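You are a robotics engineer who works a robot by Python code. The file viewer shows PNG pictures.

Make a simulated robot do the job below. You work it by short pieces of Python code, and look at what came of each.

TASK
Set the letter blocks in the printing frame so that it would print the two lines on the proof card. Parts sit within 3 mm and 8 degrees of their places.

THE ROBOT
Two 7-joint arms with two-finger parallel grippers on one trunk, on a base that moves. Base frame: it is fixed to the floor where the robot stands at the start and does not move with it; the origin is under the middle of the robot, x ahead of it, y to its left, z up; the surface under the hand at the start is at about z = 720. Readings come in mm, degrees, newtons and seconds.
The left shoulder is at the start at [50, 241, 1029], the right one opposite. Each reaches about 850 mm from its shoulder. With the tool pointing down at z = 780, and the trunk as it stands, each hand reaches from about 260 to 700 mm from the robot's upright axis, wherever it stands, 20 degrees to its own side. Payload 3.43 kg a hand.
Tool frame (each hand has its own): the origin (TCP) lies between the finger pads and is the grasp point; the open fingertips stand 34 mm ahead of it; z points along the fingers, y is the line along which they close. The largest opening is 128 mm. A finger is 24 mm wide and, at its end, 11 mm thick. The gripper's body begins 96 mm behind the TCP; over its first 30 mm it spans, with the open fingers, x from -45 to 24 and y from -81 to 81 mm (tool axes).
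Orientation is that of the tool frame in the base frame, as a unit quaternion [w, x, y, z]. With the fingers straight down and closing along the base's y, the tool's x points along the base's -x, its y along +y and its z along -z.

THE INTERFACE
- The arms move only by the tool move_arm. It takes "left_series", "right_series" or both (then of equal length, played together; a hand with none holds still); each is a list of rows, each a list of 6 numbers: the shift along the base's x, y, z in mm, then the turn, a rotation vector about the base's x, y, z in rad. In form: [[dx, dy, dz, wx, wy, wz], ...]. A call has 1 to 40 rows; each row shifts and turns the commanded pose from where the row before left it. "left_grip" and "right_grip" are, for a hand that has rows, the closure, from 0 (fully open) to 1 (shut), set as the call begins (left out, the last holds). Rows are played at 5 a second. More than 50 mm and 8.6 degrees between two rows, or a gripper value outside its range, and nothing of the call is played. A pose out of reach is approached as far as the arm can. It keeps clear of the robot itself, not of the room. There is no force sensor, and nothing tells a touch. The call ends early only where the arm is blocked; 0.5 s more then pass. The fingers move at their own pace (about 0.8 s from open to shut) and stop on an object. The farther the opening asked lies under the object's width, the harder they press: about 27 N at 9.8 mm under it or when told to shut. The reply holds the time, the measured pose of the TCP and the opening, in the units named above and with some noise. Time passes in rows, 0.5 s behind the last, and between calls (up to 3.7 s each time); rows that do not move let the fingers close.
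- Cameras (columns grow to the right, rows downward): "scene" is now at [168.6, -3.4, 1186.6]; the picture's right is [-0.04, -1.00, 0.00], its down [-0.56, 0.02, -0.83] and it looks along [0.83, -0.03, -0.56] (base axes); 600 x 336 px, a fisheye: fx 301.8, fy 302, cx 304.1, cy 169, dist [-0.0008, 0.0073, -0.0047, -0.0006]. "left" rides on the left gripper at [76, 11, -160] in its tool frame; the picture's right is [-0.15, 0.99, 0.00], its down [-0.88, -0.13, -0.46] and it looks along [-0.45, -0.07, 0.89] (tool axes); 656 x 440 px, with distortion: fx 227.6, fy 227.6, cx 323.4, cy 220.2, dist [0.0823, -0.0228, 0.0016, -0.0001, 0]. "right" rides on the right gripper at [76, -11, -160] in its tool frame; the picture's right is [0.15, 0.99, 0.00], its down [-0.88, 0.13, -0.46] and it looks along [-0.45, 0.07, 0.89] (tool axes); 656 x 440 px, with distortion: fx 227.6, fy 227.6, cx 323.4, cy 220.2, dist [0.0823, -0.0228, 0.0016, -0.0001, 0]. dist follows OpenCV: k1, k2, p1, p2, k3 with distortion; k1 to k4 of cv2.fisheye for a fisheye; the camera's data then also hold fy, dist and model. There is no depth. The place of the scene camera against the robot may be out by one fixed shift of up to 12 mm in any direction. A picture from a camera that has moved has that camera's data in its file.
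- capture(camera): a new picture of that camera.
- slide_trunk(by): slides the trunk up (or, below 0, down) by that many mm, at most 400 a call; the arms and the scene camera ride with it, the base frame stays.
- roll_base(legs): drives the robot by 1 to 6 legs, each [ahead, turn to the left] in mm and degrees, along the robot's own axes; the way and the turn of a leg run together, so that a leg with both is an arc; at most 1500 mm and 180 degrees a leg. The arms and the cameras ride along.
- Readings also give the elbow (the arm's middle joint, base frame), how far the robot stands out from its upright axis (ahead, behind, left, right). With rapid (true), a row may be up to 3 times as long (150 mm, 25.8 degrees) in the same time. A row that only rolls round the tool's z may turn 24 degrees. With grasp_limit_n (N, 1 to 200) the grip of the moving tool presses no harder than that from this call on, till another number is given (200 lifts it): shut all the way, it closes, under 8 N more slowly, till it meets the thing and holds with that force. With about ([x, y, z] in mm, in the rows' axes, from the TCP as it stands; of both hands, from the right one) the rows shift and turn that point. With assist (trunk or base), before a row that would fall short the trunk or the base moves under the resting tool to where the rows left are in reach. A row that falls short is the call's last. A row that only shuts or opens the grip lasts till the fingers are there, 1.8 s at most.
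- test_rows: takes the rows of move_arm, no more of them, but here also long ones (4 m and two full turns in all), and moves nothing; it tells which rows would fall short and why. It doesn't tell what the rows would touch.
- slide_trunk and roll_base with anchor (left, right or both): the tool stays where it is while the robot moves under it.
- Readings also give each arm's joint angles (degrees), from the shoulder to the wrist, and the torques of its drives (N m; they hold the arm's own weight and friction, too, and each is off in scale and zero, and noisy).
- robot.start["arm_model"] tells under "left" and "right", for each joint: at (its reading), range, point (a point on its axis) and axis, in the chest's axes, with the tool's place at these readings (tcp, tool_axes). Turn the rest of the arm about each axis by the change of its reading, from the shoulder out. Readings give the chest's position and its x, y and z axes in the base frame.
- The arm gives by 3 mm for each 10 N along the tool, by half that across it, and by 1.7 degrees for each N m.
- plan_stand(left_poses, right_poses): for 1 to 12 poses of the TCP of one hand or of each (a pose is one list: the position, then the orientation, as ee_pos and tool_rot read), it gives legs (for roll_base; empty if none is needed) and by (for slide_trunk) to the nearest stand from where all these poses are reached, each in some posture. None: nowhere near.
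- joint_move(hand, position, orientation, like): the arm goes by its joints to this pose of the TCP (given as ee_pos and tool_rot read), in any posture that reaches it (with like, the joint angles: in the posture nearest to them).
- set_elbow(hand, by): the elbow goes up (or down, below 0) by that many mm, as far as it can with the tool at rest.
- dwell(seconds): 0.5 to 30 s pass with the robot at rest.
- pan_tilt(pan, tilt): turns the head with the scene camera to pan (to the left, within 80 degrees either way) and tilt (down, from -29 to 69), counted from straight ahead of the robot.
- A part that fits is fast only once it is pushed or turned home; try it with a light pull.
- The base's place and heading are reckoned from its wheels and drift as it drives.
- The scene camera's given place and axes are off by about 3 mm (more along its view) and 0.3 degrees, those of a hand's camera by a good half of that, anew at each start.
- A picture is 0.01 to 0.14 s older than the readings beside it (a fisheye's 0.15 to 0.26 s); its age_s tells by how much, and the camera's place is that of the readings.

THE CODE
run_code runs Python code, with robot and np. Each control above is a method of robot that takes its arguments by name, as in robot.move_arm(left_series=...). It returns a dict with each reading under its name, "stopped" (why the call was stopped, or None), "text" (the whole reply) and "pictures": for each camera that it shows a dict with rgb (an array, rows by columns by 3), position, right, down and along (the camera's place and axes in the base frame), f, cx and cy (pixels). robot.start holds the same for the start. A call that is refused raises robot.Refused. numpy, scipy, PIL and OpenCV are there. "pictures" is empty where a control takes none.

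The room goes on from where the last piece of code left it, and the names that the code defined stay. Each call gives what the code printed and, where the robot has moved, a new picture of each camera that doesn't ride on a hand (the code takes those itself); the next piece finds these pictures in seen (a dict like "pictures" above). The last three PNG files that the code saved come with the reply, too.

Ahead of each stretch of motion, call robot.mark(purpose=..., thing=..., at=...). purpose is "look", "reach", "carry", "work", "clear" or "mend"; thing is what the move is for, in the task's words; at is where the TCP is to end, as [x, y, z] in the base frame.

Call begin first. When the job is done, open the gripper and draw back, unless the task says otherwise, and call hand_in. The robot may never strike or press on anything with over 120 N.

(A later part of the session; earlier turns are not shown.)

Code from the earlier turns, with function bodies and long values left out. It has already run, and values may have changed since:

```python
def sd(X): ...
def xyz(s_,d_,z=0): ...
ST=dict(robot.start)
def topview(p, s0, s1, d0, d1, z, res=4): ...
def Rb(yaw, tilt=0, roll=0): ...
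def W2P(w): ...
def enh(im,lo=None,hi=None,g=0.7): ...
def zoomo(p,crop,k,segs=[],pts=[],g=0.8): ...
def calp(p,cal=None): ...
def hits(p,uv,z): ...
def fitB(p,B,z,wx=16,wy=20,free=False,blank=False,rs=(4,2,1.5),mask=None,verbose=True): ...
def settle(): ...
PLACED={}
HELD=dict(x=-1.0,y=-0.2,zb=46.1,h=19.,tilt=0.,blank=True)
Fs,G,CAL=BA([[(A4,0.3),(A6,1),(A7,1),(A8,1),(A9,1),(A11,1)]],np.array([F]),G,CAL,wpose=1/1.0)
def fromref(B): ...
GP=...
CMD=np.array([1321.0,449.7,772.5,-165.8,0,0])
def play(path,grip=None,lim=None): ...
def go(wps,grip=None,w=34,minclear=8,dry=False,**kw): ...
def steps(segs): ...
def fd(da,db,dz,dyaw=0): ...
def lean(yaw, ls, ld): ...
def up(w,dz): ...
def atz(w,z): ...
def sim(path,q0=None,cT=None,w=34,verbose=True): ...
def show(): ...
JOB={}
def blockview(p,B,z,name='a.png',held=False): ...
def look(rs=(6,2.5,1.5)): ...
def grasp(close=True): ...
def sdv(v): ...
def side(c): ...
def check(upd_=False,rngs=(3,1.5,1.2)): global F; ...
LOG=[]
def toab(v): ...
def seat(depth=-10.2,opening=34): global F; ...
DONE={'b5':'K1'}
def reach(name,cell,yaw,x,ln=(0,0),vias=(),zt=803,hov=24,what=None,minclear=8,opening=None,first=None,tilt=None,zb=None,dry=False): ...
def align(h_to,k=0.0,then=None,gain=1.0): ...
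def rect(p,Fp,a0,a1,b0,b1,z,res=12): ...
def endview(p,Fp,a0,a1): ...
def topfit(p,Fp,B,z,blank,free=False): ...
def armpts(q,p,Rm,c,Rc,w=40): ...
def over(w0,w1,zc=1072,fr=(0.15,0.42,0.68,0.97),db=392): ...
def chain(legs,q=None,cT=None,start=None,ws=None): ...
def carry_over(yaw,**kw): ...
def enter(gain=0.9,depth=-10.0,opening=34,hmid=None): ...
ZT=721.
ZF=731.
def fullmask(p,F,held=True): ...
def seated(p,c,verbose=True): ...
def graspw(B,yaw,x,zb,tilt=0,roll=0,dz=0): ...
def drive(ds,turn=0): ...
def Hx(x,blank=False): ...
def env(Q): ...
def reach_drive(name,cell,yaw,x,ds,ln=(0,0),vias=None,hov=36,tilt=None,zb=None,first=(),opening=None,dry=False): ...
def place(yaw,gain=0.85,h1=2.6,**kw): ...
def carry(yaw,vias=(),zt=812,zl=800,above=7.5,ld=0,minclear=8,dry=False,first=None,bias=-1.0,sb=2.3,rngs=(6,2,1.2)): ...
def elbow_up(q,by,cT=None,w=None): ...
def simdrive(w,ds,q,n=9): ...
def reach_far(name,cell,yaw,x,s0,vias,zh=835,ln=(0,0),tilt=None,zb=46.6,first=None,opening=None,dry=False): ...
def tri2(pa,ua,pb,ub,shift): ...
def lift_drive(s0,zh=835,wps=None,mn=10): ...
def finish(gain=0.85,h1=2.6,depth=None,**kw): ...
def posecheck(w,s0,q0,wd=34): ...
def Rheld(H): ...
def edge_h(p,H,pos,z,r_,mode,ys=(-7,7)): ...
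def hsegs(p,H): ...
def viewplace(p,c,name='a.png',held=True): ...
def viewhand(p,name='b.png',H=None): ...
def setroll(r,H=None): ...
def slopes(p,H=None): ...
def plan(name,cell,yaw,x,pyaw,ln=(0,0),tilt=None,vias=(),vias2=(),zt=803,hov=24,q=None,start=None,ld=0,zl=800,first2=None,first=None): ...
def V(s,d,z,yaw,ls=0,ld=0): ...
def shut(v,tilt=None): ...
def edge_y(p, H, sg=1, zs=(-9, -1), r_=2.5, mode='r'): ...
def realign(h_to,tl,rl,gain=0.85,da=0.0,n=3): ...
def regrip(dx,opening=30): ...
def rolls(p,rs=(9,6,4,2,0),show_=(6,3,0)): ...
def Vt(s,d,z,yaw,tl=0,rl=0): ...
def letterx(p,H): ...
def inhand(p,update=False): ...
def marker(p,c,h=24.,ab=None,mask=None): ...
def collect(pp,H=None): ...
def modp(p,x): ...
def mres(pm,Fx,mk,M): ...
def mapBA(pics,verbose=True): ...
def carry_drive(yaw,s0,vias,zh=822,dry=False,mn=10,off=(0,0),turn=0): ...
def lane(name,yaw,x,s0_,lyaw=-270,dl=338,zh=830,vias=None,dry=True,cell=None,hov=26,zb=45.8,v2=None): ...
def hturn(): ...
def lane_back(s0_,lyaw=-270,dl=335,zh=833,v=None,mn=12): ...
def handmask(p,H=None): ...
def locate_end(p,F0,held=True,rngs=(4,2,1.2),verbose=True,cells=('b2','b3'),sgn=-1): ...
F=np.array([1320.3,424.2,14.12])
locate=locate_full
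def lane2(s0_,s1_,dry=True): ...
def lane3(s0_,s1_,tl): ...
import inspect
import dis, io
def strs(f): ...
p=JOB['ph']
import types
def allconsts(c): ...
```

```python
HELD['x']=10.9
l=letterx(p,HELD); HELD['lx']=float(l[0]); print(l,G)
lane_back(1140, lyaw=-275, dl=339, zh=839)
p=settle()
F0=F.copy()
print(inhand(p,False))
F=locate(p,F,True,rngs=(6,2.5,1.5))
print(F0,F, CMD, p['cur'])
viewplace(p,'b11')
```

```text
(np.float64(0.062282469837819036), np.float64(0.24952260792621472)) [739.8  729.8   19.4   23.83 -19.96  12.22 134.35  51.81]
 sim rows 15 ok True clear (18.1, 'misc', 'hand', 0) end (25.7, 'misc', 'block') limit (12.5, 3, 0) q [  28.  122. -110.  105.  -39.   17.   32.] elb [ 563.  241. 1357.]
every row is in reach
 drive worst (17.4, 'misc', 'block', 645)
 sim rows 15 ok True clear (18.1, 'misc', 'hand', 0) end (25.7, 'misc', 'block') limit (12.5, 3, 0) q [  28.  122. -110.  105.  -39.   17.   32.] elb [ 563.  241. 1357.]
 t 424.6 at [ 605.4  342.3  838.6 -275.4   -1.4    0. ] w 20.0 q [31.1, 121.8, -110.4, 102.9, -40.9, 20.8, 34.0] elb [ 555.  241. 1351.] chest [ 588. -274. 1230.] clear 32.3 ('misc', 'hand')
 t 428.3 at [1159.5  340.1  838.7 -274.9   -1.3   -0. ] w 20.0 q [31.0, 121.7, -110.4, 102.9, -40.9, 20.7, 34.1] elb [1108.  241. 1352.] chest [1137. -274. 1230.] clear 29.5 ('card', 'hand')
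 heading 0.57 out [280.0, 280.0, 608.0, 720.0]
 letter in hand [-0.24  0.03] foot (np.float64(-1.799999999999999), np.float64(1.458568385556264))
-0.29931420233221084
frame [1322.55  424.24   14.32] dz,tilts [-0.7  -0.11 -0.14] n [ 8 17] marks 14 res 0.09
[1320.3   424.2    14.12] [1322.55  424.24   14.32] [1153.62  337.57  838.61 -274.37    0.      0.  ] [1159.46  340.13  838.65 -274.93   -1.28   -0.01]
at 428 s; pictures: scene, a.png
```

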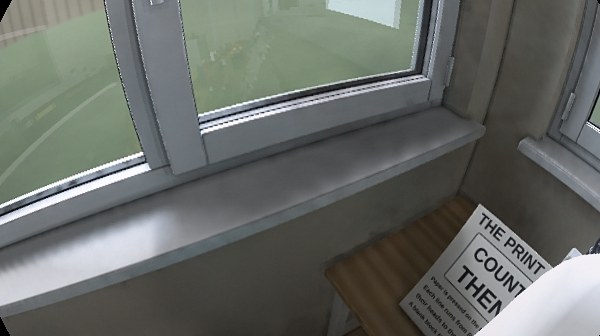

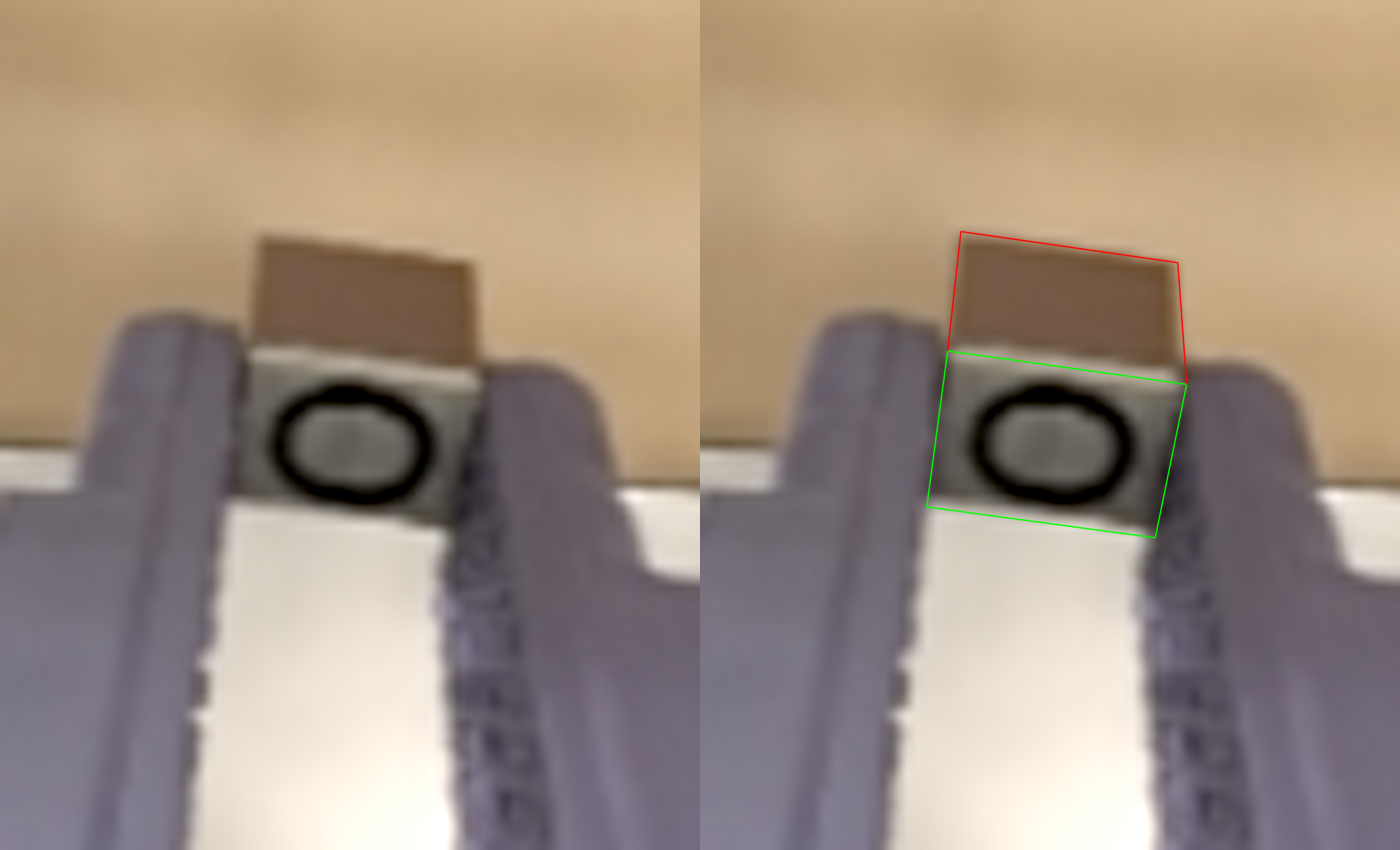

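```python
hs=CMD[0]
vias=[Vt((hs+1434)/2,388,822,-305,-3)]
r=carry(-346,first=[],vias=vias,zt=812,above=6,sb=2.5,bias=0,dry=True)
print(r if not isinstance(r,dict) else r.keys())
```

```text
sim rows 14 ok True clear (24.3, 'card', 'hand', 0) end (56.7, 'sill', 'wrist') limit (24.8, 2, 0) q [  9.  86. -49.  59. -63.  49. 127.] elb [1211.  274. 1194.]
every row is in reach
None
at 428 s; pictures: scene
```

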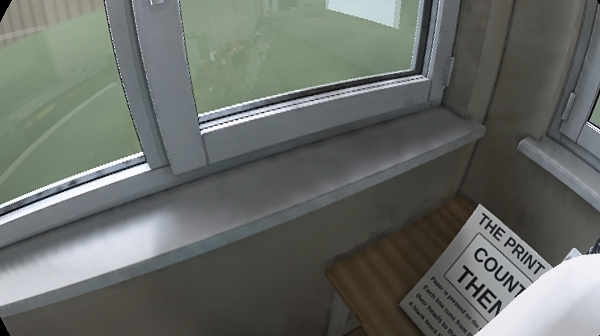

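```python
r=carry(-346,first=[],vias=vias,zt=812,above=6,sb=2.5,bias=0)
print(F,CMD)
```

```text
sim rows 14 ok True clear (24.3, 'card', 'hand', 0) end (56.7, 'sill', 'wrist') limit (24.8, 2, 0) q [  9.  86. -49.  59. -63.  49. 127.] elb [1211.  274. 1194.]
 t 432.1 at [1443.1  421.1  792.  -346.1   -9.7   -0. ] w 20.0 q [10.7, 85.7, -50.8, 58.4, -60.6, 48.2, 124.9] elb [1213.  274. 1193.] chest [1137. -274. 1230.] clear 53.5 ('sill', 'wrist')
frame [1322.85  423.18   14.2 ] dz,tilts [-0.46 -0.02 -0.12] n [ 1 18] marks 9 res 0.13
 letter in hand [-0.57  0.25] foot (np.float64(0.10000000000000275), np.float64(8.321684957066124))
 ERR a,b,h,yaw [ 9.16  3.14  5.48 -0.2 ] cmd-read [-5.88 -1.03  0.05  0.32] tq [3.24, 12.15, 4.8, -2.54, 0.18, -0.09, -0.07]
[1322.85  423.18   14.2 ] [1438.65  419.19  790.49 -345.68   -8.24   -0.  ]
at 432 s; pictures: scene, a.png
```

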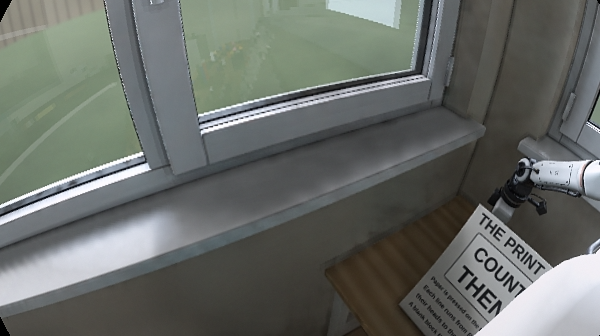

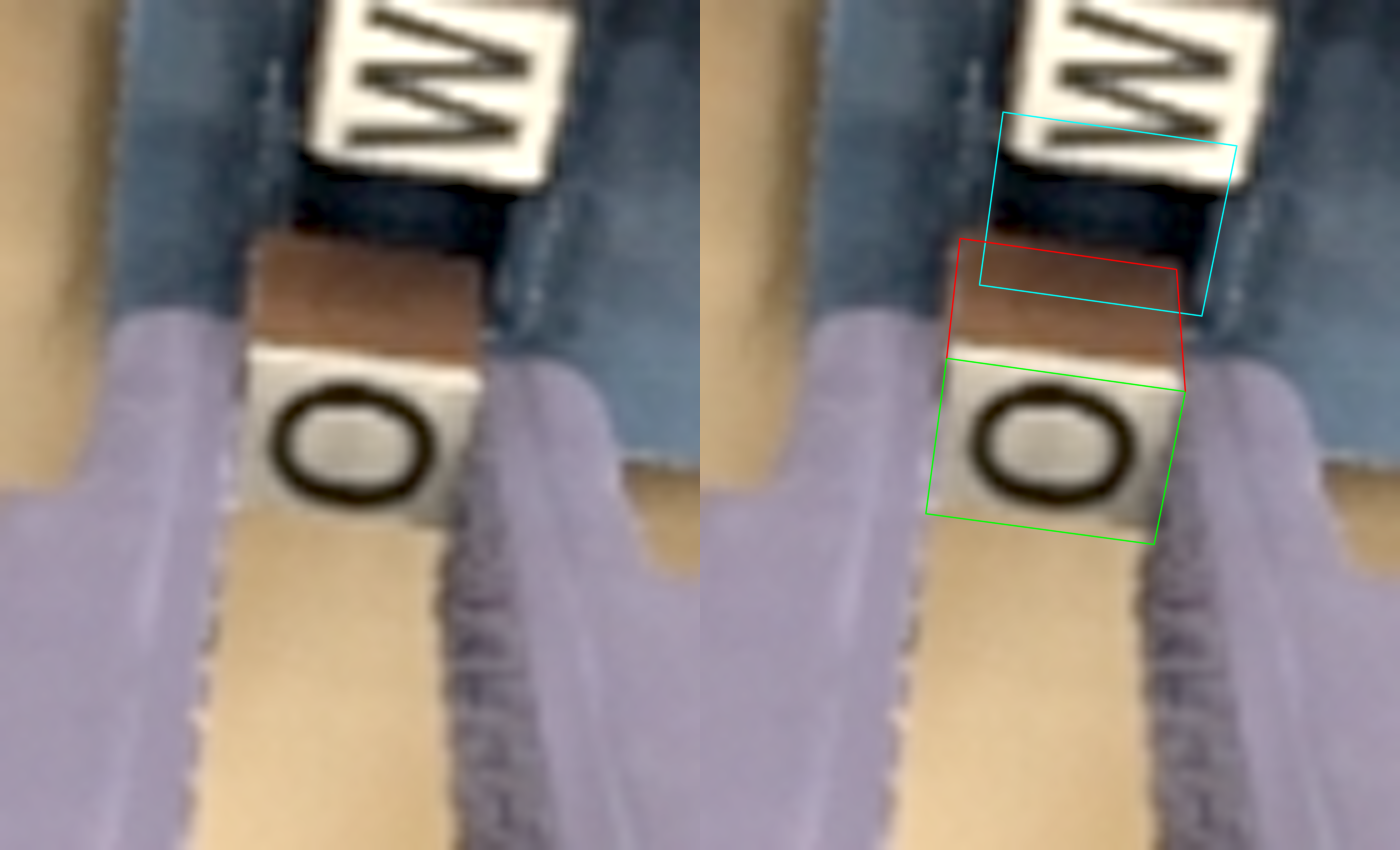

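```python
HELD['x']=10.85
p=check()
p=align(4,gain=.85)
```

```text
letter in hand [-0.52  0.27] foot (np.float64(0.10000000000000275), np.float64(7.849651970927853))
 ERR a,b,h,yaw [ 8.65  3.15  5.48 -0.19] cmd-read [-5.88 -1.03  0.05  0.32] tq [3.24, 12.15, 4.8, -2.54, 0.18, -0.09, -0.07]
 letter in hand [-0.64  0.59] foot (np.float64(1.600000000000004), np.float64(25.361334035229795))
 ERR a,b,h,yaw [ 1.07  0.46  4.49 -0.12] cmd-read [-6.43 -3.29 -1.1   0.31] tq [3.82, 11.6, 4.95, -3.31, 0.09, 0.02, -0.08]
at 433 s; pictures: scene, a.png
```

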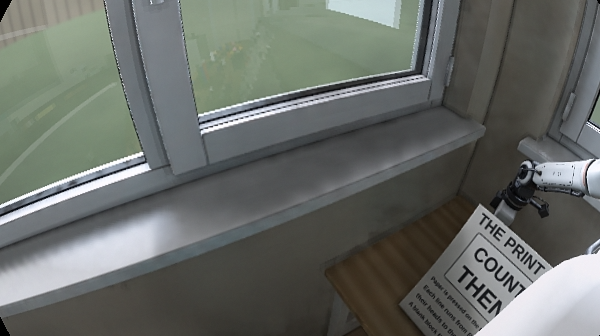

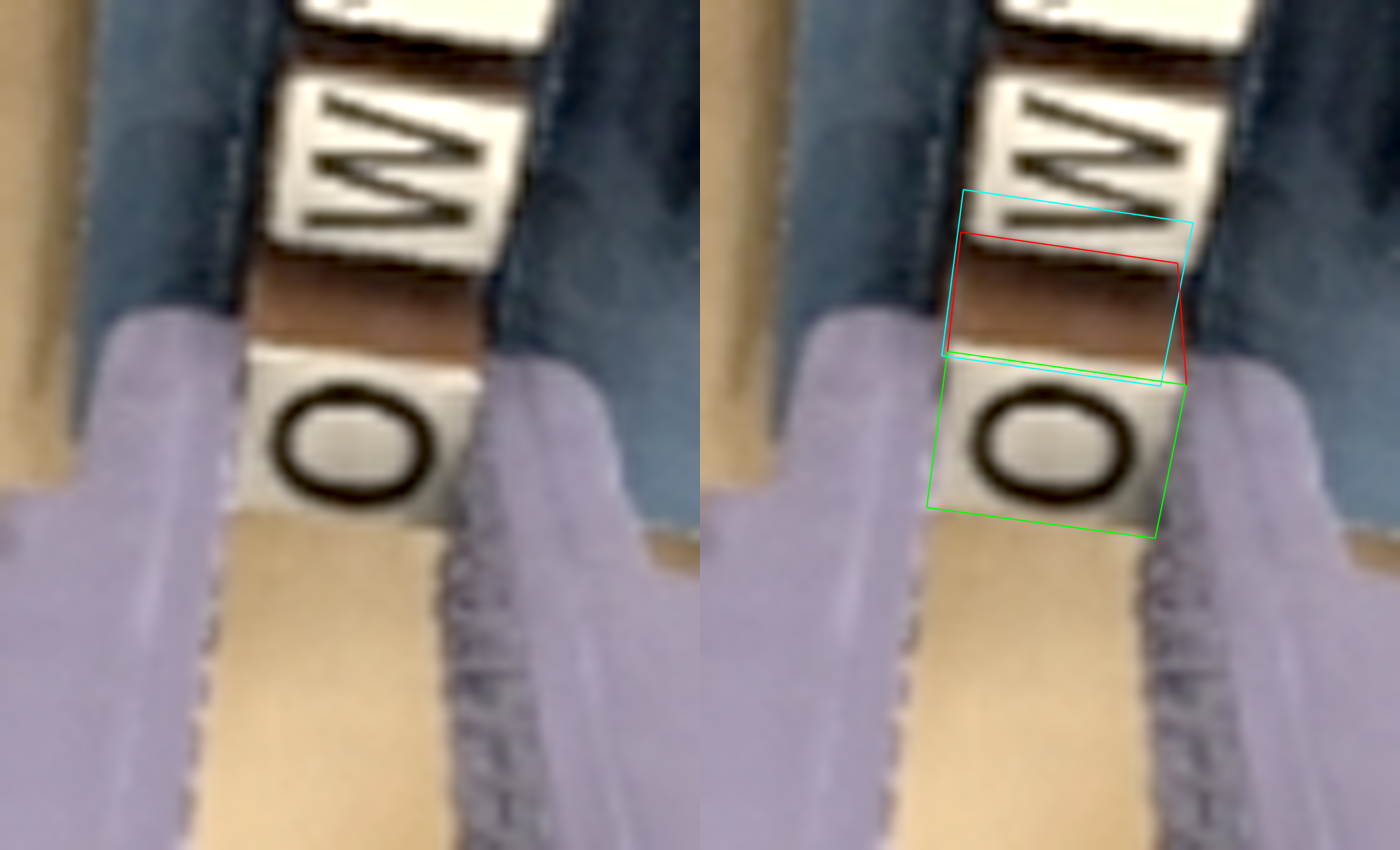

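```python
HELD['lx']=float(letterx(p,HELD)[0])
r=enter(gain=.8,depth=-8.7)
print(CMD, PLACED.keys() if hasattr(PLACED,'keys') else PLACED)
```

```text
letter in hand [-0.44  0.39] foot (np.float64(-0.2999999999999976), np.float64(27.01239503954032))
 ERR a,b,h,yaw [-138.31    0.49   -4.48   -0.19] cmd-read [-5.35 -3.67 -0.65  0.27] tq [3.15, 12.43, 5.05, -4.68, -0.21, -0.34, -0.1]
 letter in hand [-0.44  0.39] foot (np.float64(-0.2999999999999976), np.float64(27.01239503954032))
 letter in hand [2.1  1.04] foot (np.float64(-1.799999999999999), np.float64(-0.320589335364183))
 ERR a,b,h,yaw [-69.21  -0.24  -7.49  -0.01] cmd-read [-5.73 -2.83 -1.87  0.66] tq [4.65, 10.64, 4.73, -1.11, 0.0, -0.13, -0.01]
grip t 436.0 w 34.9 None
Traceback (most recent call last):
  File "code74", line 5, in enter
    if p['err'][2]<-2.4 and abs(inhand(p))<1.0: return seat(depth,opening)
                                                       ~~~~^^^^^^^^^^^^^^^
  File "code54", line 9, in seat
    p=settle();F=locate(p,F,True,rngs=(4,2,1.2),verbose=False);seated(p,JOB['cell']);viewplace(p,JOB['cell'],held=False);return p
                                                               ~~~~~~^^^^^^^^^^^^^^^
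  File "code75", line 15, in seated
    Bx=fitB(p2,(Xc[0],Xc[1],-180+Fp[2]),ZF+h,15,20,blank=h<22,rs=(2,1.2),verbose=False)
  File "code27", line 29, in fitB
    obs=topobs(p,x,z,x[3],x[4],r_,blank,mask);X=hits(q,obs[:,2:],z)
                                                       ~~~^^^^^^
IndexError: too many indices for array: array is 1-dimensional, but 2 were indexed
at 436 s; pictures: scene, a.png
```

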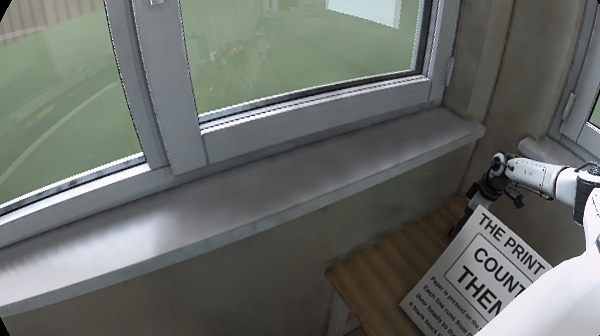

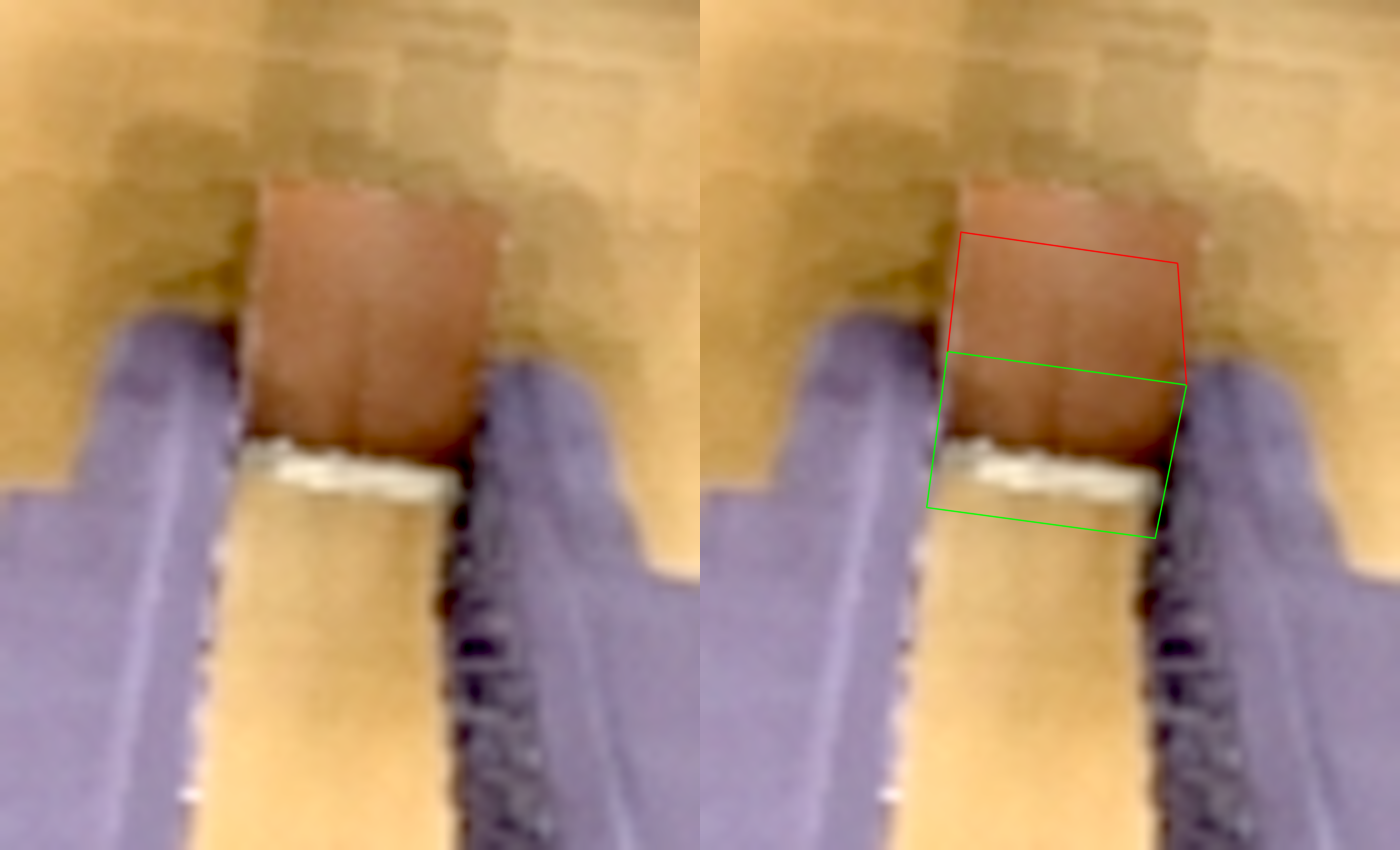

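```python
print('F',F,'CMD',CMD)
p=settle()
print(p['cur'], ST['right_gripper_width'])
from PIL import Image
im=Image.fromarray(p['rgb']).resize((656*2,440*2),Image.BICUBIC); im.save('a.png')
print(LOG[-1])
dis.dis(seat)
```

```text
F [1249.47  443.76   14.27] CMD [1496.92  401.01  776.29 -345.68   -8.24    0.  ]
[1502.37  404.78  777.71 -346.38   -9.37    0.09] 34.9
{'e': array([ 1.07,  0.46,  4.49, -0.12]), 'cr': array([-5.43, -4.76]), 'dl': array([-0.86, -0.37]), 'dz': np.float64(-3.5892469777198586), 'then': -4.0, 'e2': array([-138.31,    0.49,   -4.48,   -0.19]), 'cr2': array([-4.28, -4.87]), 'yaw': np.float64(-345.68136741663557)}
  2           RESUME                   0

  4           LOAD_GLOBAL              0 (JOB)
              LOAD_CONST               1 ('p')
              BINARY_SUBSCR
              LOAD_CONST               2 ('err')
              BINARY_SUBSCR
              STORE_FAST_LOAD_FAST    34 (e, e)
              LOAD_CONST               3 (2)
              BINARY_SUBSCR
              LOAD_CONST               4 (-2)
              COMPARE_OP              18 (bool(<))
              POP_JUMP_IF_TRUE         2 (to L1)
              LOAD_ASSERTION_ERROR
              RAISE_VARARGS            1

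  5   L1:     LOAD_GLOBAL              3 (steps + NULL)
              LOAD_GLOBAL              5 (fd + NULL)
              LOAD_FAST                2 (e)
              LOAD_CONST               5 (0)
              BINARY_SUBSCR
              UNARY_NEGATIVE
              LOAD_CONST               6 (0.5)
              BINARY_OP                5 (*)
              LOAD_FAST                2 (e)
              LOAD_CONST               7 (1)
              BINARY_SUBSCR
              UNARY_NEGATIVE
              LOAD_CONST               6 (0.5)
              BINARY_OP                5 (*)
              LOAD_FAST_LOAD_FAST      2 (depth, e)
              LOAD_CONST               3 (2)
              BINARY_SUBSCR
              BINARY_OP               10 (-)
              CALL                     3
              LOAD_CONST               3 (2)
              BUILD_TUPLE              2
              BUILD_LIST               1
              CALL                     1
              POP_TOP
              LOAD_GLOBAL              7 (check + NULL)
              CALL                     0
              STORE_FAST               3 (p)

  6           LOAD_FAST                3 (p)
              LOAD_CONST               2 ('err')
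              BINARY_SUBSCR
              LOAD_CONST               3 (2)
              BINARY_SUBSCR
              LOAD_FAST                0 (depth)
              LOAD_CONST               8 (2.2)
              BINARY_OP                0 (+)
              COMPARE_OP              18 (bool(<))
              POP_JUMP_IF_TRUE         7 (to L2)
              LOAD_ASSERTION_ERROR
              LOAD_CONST               9 ('not down')
              CALL                     0
              RAISE_VARARGS            1

  7   L2:     LOAD_GLOBAL              8 (robot)
              LOAD_ATTR               11 (mark + NULL|self)
              LOAD_CONST              10 ('clear')
              LOAD_GLOBAL              0 (JOB)
              LOAD_CONST              11 ('what')
              BINARY_SUBSCR
              LOAD_GLOBAL             13 (xyz + NULL)
              LOAD_GLOBAL             15 (atz + NULL)
              LOAD_GLOBAL             16 (CMD)
              LOAD_CONST              12 (803)
              CALL                     2
              LOAD_CONST               0 (None)
              LOAD_CONST              13 (3)
              BINARY_SLICE
              CALL_FUNCTION_EX         0
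              LOAD_ATTR               19 (tolist + NULL|self)
              CALL                     0
              LOAD_CONST              14 (('purpose', 'thing', 'at'))
              CALL_KW                  3
              POP_TOP

  8           LOAD_GLOBAL             21 (grip + NULL)
              LOAD_FAST                1 (opening)
              CALL                     1
              POP_TOP
              LOAD_GLOBAL              0 (JOB)
              LOAD_CONST              15 ('h')
              BINARY_SUBSCR
              LOAD_GLOBAL             22 (PLACED)
              LOAD_GLOBAL              0 (JOB)
              LOAD_CONST              16 ('cell')
              BINARY_SUBSCR
              STORE_SUBSCR
              LOAD_GLOBAL              0 (JOB)
              LOAD_CONST              17 ('name')
              BINARY_SUBSCR
              LOAD_GLOBAL             24 (DONE)
              LOAD_GLOBAL              0 (JOB)
              LOAD_CONST              16 ('cell')
              BINARY_SUBSCR
              STORE_SUBSCR

  9           LOAD_GLOBAL             27 (settle + NULL)
              CALL                     0
              STORE_FAST               3 (p)
              LOAD_GLOBAL             29 (locate + NULL)
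              LOAD_FAST                3 (p)
              LOAD_GLOBAL             30 (F)
              LOAD_CONST              18 (True)
              LOAD_CONST              19 ((4, 2, 1.2))
              LOAD_CONST              20 (False)
              LOAD_CONST              21 (('rngs', 'verbose'))
              CALL_KW                  5
              STORE_GLOBAL            15 (F)
              LOAD_GLOBAL             33 (seated + NULL)
              LOAD_FAST                3 (p)
              LOAD_GLOBAL              0 (JOB)
              LOAD_CONST              16 ('cell')
              BINARY_SUBSCR
              CALL                     2
              POP_TOP
              LOAD_GLOBAL             35 (viewplace + NULL)
              LOAD_FAST                3 (p)
              LOAD_GLOBAL              0 (JOB)
              LOAD_CONST              16 ('cell')
              BINARY_SUBSCR
              LOAD_CONST              20 (False)
              LOAD_CONST              22 (('held',))
              CALL_KW                  3
              POP_TOP
              LOAD_FAST                3 (p)
              RETURN_VALUE
at 436 s; pictures: a.png
```

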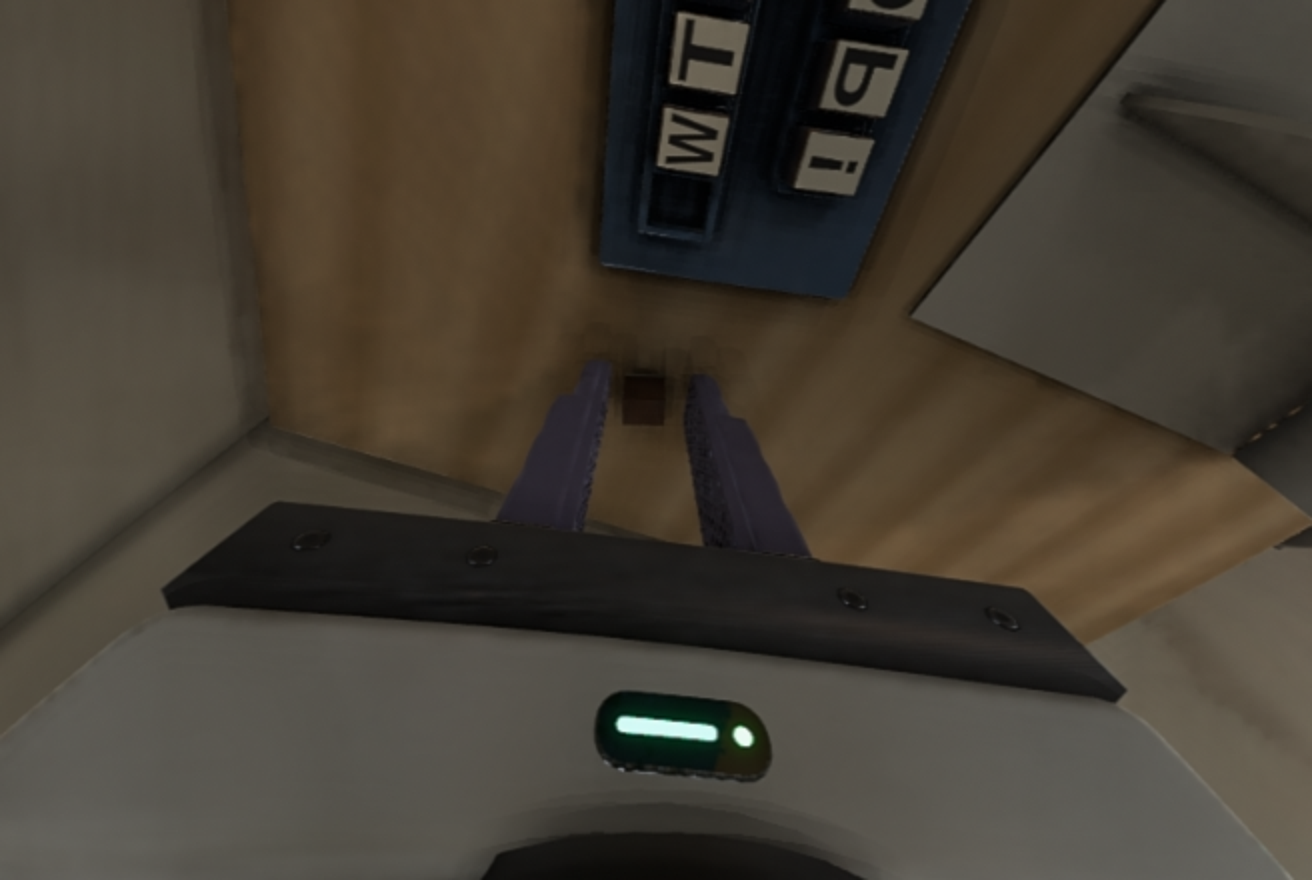

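```python
PLACED.pop('b11',None); DONE.pop('b11',None)
Fgood=np.array([1322.85,423.18,14.2])
F=Fgood.copy()
pM=p
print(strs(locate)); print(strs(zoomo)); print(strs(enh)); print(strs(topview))
F1=locate(p,F,False,rngs=(6,2.5,1.5))
print(F1)
def crop(p,x0,y0,x1,y1,k,name,g=0.6):
    a=p['rgb'][y0:y1,x0:x1].astype(float)
    a=(a/np.percentile(a,99.5)).clip(0,1)**g*255
    Image.fromarray(a.astype(np.uint8)).resize(((x1-x0)*k,(y1-y0)*k),Image.BICUBIC).save(name)
crop(p,285,165,365,235,14,'a.png')
crop(p,280,0,500,160,6,'b.png')
```

```text
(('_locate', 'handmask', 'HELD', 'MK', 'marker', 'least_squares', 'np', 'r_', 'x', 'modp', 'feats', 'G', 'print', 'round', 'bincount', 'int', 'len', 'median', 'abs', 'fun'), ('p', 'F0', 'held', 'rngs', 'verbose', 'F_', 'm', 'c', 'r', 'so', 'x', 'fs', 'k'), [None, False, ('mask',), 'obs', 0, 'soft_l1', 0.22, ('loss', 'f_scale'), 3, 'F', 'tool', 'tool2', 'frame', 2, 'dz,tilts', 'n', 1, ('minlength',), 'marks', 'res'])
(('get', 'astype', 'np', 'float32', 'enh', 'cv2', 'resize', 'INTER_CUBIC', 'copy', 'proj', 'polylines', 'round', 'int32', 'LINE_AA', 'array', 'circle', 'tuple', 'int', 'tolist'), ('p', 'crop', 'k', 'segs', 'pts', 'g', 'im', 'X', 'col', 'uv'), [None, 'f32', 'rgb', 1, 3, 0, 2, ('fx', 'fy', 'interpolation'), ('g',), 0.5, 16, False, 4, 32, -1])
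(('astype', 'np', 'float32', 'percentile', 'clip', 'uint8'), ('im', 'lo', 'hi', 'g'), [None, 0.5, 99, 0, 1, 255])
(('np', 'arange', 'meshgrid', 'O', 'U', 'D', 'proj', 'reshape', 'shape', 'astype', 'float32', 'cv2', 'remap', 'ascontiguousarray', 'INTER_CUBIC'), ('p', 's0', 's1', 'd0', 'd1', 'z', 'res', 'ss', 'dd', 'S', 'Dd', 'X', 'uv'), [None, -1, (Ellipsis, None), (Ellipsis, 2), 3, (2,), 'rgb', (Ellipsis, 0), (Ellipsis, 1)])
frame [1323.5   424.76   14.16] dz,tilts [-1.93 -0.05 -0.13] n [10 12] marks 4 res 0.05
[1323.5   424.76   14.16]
at 436 s; pictures: a.png, b.png
```

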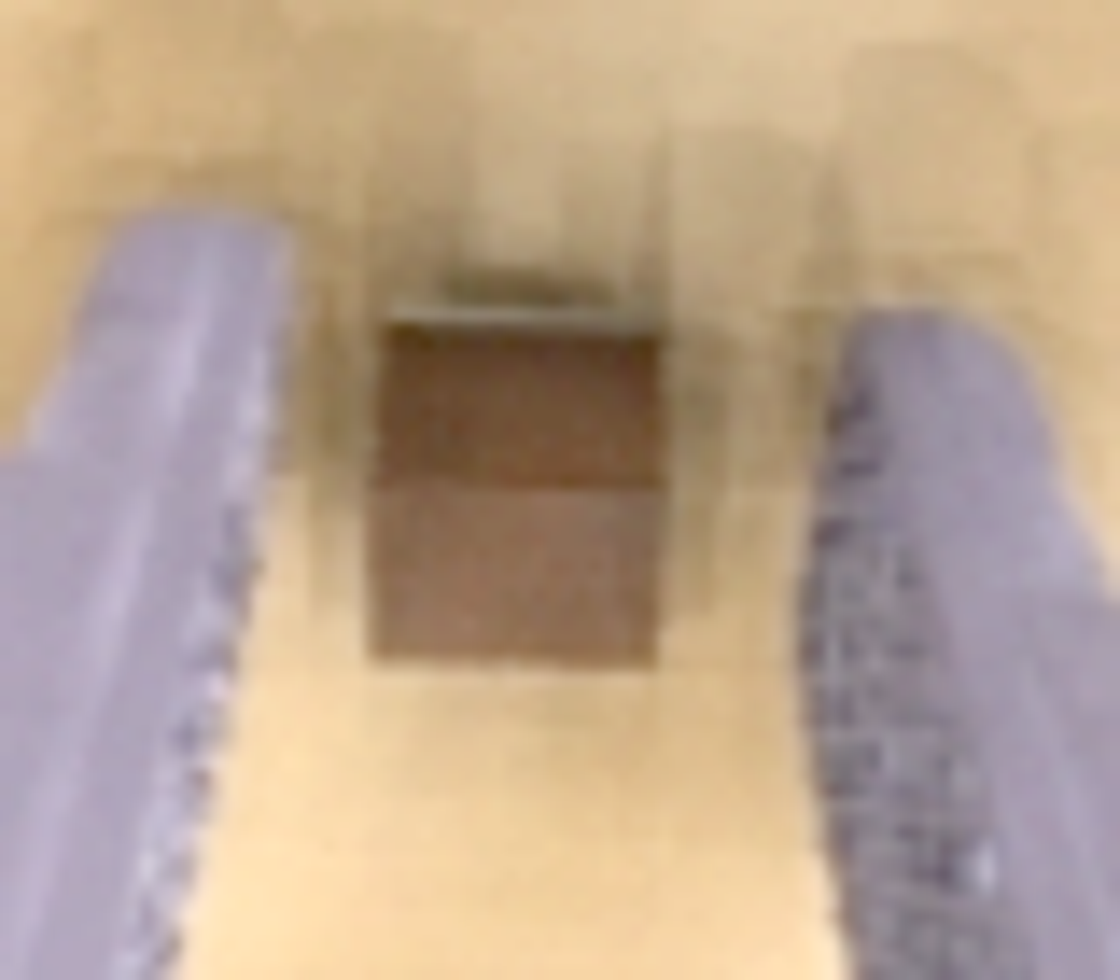

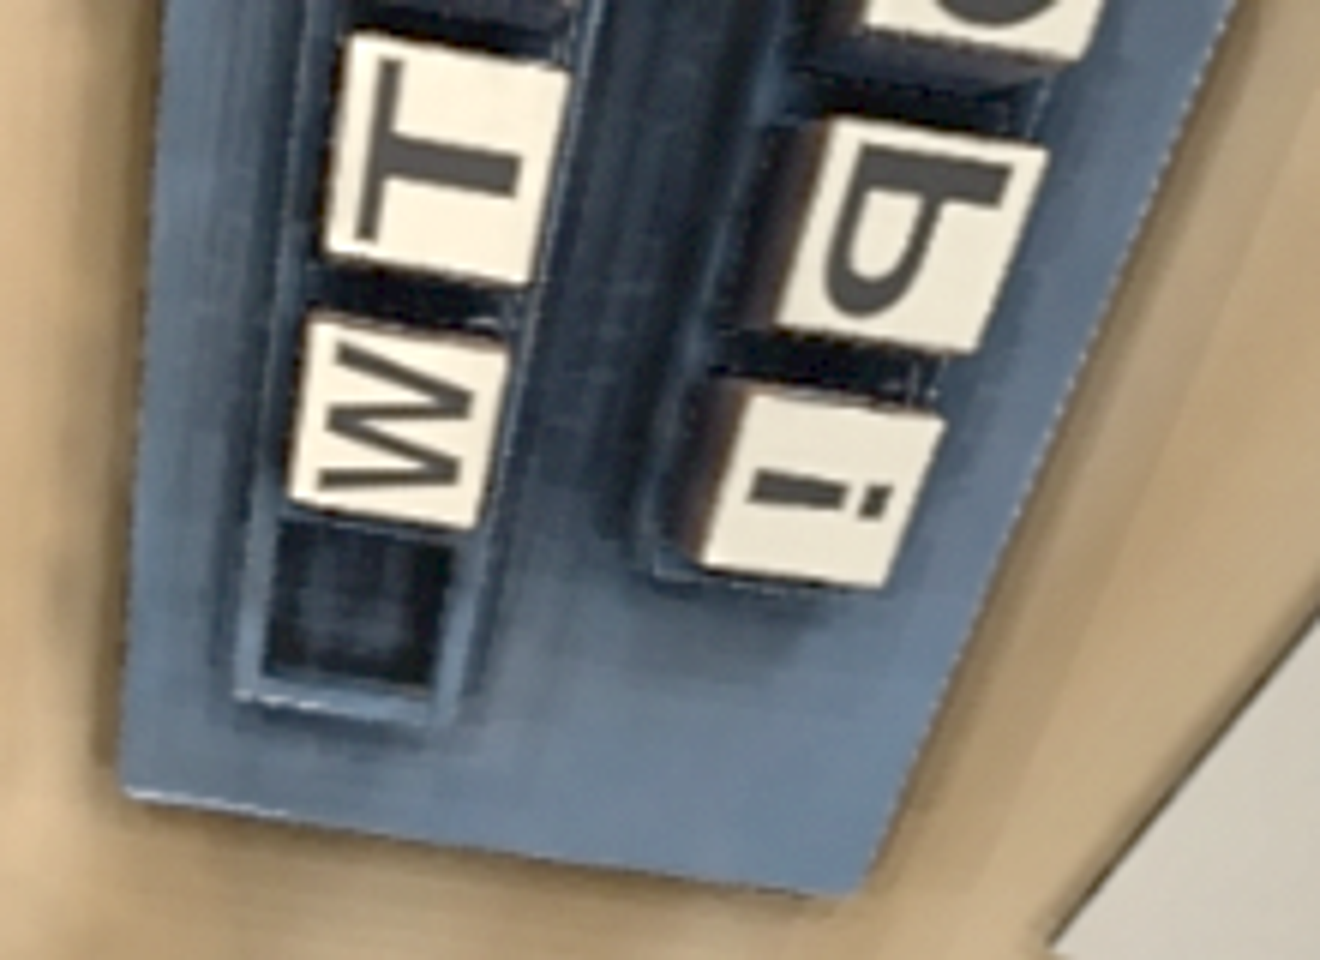

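```python
F=F1.copy()
q=calp(p)
uv=np.array([[367,485],[668,488],[658,668],[370,664]])/14+[285,165]-0.5
for z in (745,741,736):
    X=hits(q,uv,z); S=np.array([sd(x)[:2] for x in X])
    print(z,S.round(1).tolist(),[round(float(np.linalg.norm(S[i]-S[(i+1)%4])),1) for i in range(4)],S.mean(0))
uv2=np.array([[385,303],[660,308]])/14+[285,165]-0.5
print([sd(x) for x in hits(q,uv2,721)])
try:
    print(fitB(p,(S.mean(0)[0],S.mean(0)[1],-160),745,15,20,blank=True,rs=(4,2,1.2)))
except Exception as e: print(e)
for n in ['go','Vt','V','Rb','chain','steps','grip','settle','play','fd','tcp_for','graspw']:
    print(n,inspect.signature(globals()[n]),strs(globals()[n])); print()
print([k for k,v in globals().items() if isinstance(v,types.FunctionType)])
```

```text
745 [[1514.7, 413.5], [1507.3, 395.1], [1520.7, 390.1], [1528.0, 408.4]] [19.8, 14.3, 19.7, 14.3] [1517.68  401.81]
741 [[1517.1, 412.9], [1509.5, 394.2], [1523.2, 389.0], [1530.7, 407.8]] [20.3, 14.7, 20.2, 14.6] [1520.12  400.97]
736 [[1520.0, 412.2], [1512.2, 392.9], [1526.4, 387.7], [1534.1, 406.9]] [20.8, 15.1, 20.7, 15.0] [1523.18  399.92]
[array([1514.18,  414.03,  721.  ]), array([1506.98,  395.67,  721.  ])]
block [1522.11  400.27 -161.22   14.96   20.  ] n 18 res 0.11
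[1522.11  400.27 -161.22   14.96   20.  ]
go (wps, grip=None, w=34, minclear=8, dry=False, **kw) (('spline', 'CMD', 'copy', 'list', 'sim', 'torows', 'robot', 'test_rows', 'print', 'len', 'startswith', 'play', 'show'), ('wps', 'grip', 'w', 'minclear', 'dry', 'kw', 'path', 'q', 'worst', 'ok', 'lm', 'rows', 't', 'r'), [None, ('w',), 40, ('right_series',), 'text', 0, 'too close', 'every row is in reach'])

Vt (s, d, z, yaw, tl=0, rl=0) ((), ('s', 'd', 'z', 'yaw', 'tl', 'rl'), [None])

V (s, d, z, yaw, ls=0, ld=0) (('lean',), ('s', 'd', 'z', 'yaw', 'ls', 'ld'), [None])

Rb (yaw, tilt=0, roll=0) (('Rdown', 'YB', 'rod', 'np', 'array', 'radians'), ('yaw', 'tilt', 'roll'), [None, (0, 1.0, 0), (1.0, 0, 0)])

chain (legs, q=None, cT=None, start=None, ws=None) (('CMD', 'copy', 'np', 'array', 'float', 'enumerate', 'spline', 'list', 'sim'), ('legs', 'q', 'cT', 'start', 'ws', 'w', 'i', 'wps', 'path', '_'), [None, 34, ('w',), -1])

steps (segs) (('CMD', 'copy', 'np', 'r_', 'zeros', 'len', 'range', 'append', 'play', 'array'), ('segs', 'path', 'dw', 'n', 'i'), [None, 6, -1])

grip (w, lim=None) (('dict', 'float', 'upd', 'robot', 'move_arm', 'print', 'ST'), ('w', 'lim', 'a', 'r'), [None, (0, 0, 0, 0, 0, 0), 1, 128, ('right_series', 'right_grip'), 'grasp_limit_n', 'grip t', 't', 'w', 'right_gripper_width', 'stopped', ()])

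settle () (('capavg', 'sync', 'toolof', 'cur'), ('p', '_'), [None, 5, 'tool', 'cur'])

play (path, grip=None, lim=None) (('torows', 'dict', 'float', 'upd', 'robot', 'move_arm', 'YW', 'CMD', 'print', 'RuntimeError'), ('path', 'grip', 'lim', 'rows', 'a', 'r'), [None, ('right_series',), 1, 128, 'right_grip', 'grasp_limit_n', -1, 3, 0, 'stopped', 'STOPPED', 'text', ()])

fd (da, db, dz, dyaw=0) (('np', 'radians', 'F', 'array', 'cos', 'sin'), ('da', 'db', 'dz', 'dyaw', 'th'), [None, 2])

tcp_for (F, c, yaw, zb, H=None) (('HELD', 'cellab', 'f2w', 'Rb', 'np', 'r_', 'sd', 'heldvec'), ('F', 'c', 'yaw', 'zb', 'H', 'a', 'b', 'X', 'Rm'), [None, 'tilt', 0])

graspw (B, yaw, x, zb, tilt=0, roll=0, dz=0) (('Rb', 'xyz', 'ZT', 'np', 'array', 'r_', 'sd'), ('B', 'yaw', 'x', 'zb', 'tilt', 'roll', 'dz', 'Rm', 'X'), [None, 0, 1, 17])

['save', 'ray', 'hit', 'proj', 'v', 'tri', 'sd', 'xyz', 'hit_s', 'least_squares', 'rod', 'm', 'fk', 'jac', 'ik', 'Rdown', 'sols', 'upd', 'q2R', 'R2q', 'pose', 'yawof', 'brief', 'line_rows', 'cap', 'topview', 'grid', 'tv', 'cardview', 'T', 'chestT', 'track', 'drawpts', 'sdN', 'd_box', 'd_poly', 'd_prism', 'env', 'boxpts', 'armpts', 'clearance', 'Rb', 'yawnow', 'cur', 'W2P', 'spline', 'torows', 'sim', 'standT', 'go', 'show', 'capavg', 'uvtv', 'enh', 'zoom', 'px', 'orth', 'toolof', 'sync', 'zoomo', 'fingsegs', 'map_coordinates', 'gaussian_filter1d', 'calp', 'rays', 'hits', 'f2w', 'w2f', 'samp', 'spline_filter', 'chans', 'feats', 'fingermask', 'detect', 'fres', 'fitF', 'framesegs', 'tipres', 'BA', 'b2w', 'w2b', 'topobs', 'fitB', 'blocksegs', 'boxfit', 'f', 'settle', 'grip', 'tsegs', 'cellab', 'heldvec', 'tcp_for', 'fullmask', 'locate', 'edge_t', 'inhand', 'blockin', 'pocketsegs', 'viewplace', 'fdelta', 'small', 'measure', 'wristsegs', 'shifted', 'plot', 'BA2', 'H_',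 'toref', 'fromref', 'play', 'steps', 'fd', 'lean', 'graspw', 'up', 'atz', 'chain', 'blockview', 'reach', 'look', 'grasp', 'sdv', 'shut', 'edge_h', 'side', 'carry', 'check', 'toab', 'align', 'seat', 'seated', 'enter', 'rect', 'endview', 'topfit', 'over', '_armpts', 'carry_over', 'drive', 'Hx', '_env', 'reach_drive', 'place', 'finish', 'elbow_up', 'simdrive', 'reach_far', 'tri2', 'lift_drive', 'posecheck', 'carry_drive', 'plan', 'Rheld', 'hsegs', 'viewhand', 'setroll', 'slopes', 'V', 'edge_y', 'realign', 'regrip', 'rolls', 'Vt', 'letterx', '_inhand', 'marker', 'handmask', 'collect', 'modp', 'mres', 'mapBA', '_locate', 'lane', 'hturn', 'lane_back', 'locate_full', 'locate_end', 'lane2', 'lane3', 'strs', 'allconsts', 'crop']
at 436 s; pictures: none, as the robot has not moved
```

```python
print(GP.min(0),GP.max(0))
cam=GP[GP[:,0]>50]; print(cam.min(0),cam.max(0))
def tipw(s,d,z,yaw,tilt,roll=0):
    Rm=Rb(yaw,tilt,roll)
    return np.r_[sd(xyz(s,d,z)-Rm@np.array([0,0,34.]))[:3],yaw,tilt,roll]
def adir(yaw):
    th=np.radians(yaw+360); return np.array([np.cos(th),-np.sin(th)])
def blk_tip(Bxy,yaw,pa,pz,tilt,back=0):
    a=adir(yaw); t=np.radians(tilt)
    xy=np.array(Bxy[:2])+a*(pa+back*np.sin(t))
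    return tipw(xy[0],xy[1],ZT+pz+back*np.cos(t),yaw,tilt)
def lowest(w):
    p_,Rm=W2P(w)
    Z=(GP@Rm.T+p_)[:,2].min()
    tip=np.array([[sx*12,sy*20,34.] for sx in(-1,1) for sy in(-1,1)])@Rm.T+p_
    return round(float(Z),1),round(float(tip[:,2].min()),1)
BO=np.array([1517.7,401.8]); y1=-340
g1=blk_tip(BO,y1,-4,11.5,-45); print(g1,lowest(g1), sd(W2P(g1)[0]-236*W2P(g1)[1][:,2]))
for SP,y2 in [((1145,425),-346),((1145,425),-335),((1145,425),-360)]:
    print('---',SP,y2)
    s1=blk_tip(SP,y2,-0.5,11.5,45)
    g2=blk_tip(SP,y2,0.5,11.5,-45)
    s2=blk_tip(SP,y2,4,11.5,45)
    g3=graspw((SP[0],SP[1],0),y2,4.5,46,0)
    u=lambda w,h: w+np.r_[0,0,h,0,0,0]
    mid=tipw(1330,420,800,(y1+y2)/2,0)
    chain([[blk_tip(BO,y1,-4,11.5,-45,10)],[g1],[u(g1,50),mid,u(s1,50),s1],[tipw(*SP,740,y2,0),g2],[u(g2,14),tipw(*SP,752,y2,0),u(s2,14),s2],[g3]],ws=[44,44,20,40,20,34])
```

```text
[ -46.  -66. -208.] [100.  66. -96.]
[  55.  -30. -208.] [ 100.   10. -150.]
[1491.35  411.39  756.54 -340.    -45.      0.  ] (791.9, 724.0) [1334.54  468.47  923.42]
--- (1145, 425) -346
 sim rows 9 ok True clear (30.9, 'card', 'fore', 9) end (30.9, 'card', 'fore') limit (24.8, 4, 9) q [  3.  66. -33.  27. -21.  60.  70.] elb [1217.  245. 1095.]
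 sim rows 2 ok True clear (21.3, 'card', 'fore', 2) end (21.3, 'card', 'fore') limit (20.9, 4, 2) q [  8.  64. -34.  23. -24.  61.  70.] elb [1228.  239. 1086.]
 sim rows 18 ok False clear (21.3, 'card', 'fore', 0) end (25.0, 'card', 'fore') limit (0.0, 1, 11) q [ -33.   73.  -11.   66. -115.   81.  152.] elb [1157.  262. 1140.]
 sim rows 16 ok False clear (8.6, 'card', 'fore', 12) end (14.4, 'card', 'fore') limit (0.0, 1, 4) q [-50.  49.  32.  17. -34.  84.  49.] elb [1052.  208. 1090.]
 sim rows 16 ok False clear (12.6, 'card', 'fore', 16) end (12.6, 'card', 'fore') limit (0.0, 1, 3) q [ -33.   66.    2.   66. -126.   88.  148.] elb [1139.  249. 1112.]
 sim rows 10 ok True clear (12.6, 'card', 'fore', 0) end (47.4, 'card', 'fore') limit (0.0, 1, 6) q [ -65.   44.   52.   74. -102.   66.  113.] elb [1003.  194. 1129.]
--- (1145, 425) -335
 sim rows 9 ok True clear (30.9, 'card', 'fore', 9) end (30.9, 'card', 'fore') limit (24.8, 4, 9) q [  3.  66. -33.  27. -21.  60.  70.] elb [1217.  245. 1095.]
 sim rows 2 ok True clear (21.3, 'card', 'fore', 2) end (21.3, 'card', 'fore') limit (20.9, 4, 2) q [  8.  64. -34.  23. -24.  61.  70.] elb [1228.  239. 1086.]
 sim rows 18 ok True clear (11.8, 'card', 'fore', 18) end (11.8, 'card', 'fore') limit (0.0, 1, 12) q [ -44.   78.   -9.   77. -117.   74.  155.] elb [1159.  269. 1167.]
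 sim rows 16 ok False clear (11.8, 'card', 'fore', 0) end (25.2, 'wall', 'wrist') limit (0.0, 1, 2) q [-50.  55.   2.  17.  -9.  85.  41.] elb [1069.  223. 1103.]
 sim rows 16 ok False clear (5.2, 'sill', 'wrist', 3) end (10.4, 'card', 'fore') limit (0.0, 1, 4) q [ -43.   78.  -11.   77. -117.   74.  156.] elb [1160.  269. 1166.]
 sim rows 10 ok True clear (10.4, 'card', 'fore', 0) end (45.3, 'card', 'fore') limit (0.0, 1, 2) q [ -65.   43.   52.   74. -103.   67.  102.] elb [1002.  192. 1126.]
--- (1145, 425) -360
 sim rows 9 ok True clear (30.9, 'card', 'fore', 9) end (30.9, 'card', 'fore') limit (24.8, 4, 9) q [  3.  66. -33.  27. -21.  60.  70.] elb [1217.  245. 1095.]
 sim rows 2 ok True clear (21.3, 'card', 'fore', 2) end (21.3, 'card', 'fore') limit (20.9, 4, 2) q [  8.  64. -34.  23. -24.  61.  70.] elb [1228.  239. 1086.]
 sim rows 18 ok False clear (21.3, 'card', 'fore', 0) end (30.6, 'card', 'fore') limit (0.0, 1, 11) q [ -17.   69.  -17.   50. -112.   88.  149.] elb [1176.  253. 1112.]
 sim rows 16 ok True clear (-17.0, 'card', 'fore', 16) end (-17.0, 'card', 'fore') limit (0.0, 1, 5) q [-46.  36.  70.  30. -72.  80.  65.] elb [1024.  165. 1057.]
 sim rows 16 ok True clear (-17.0, 'card', 'fore', 0) end (19.9, 'card', 'fore') limit (0.1, 1, 7) q [ -17.   65.   -7.   49. -122.   92.  147.] elb [1170.  246. 1095.]
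 sim rows 10 ok True clear (19.9, 'card', 'fore', 0) end (49.5, 'card', 'fore') limit (0.0, 1, 6) q [ -66.   44.   51.   73. -101.   65.  127.] elb [1004.  196. 1132.]
at 436 s; pictures: none, as the robot has not moved
```

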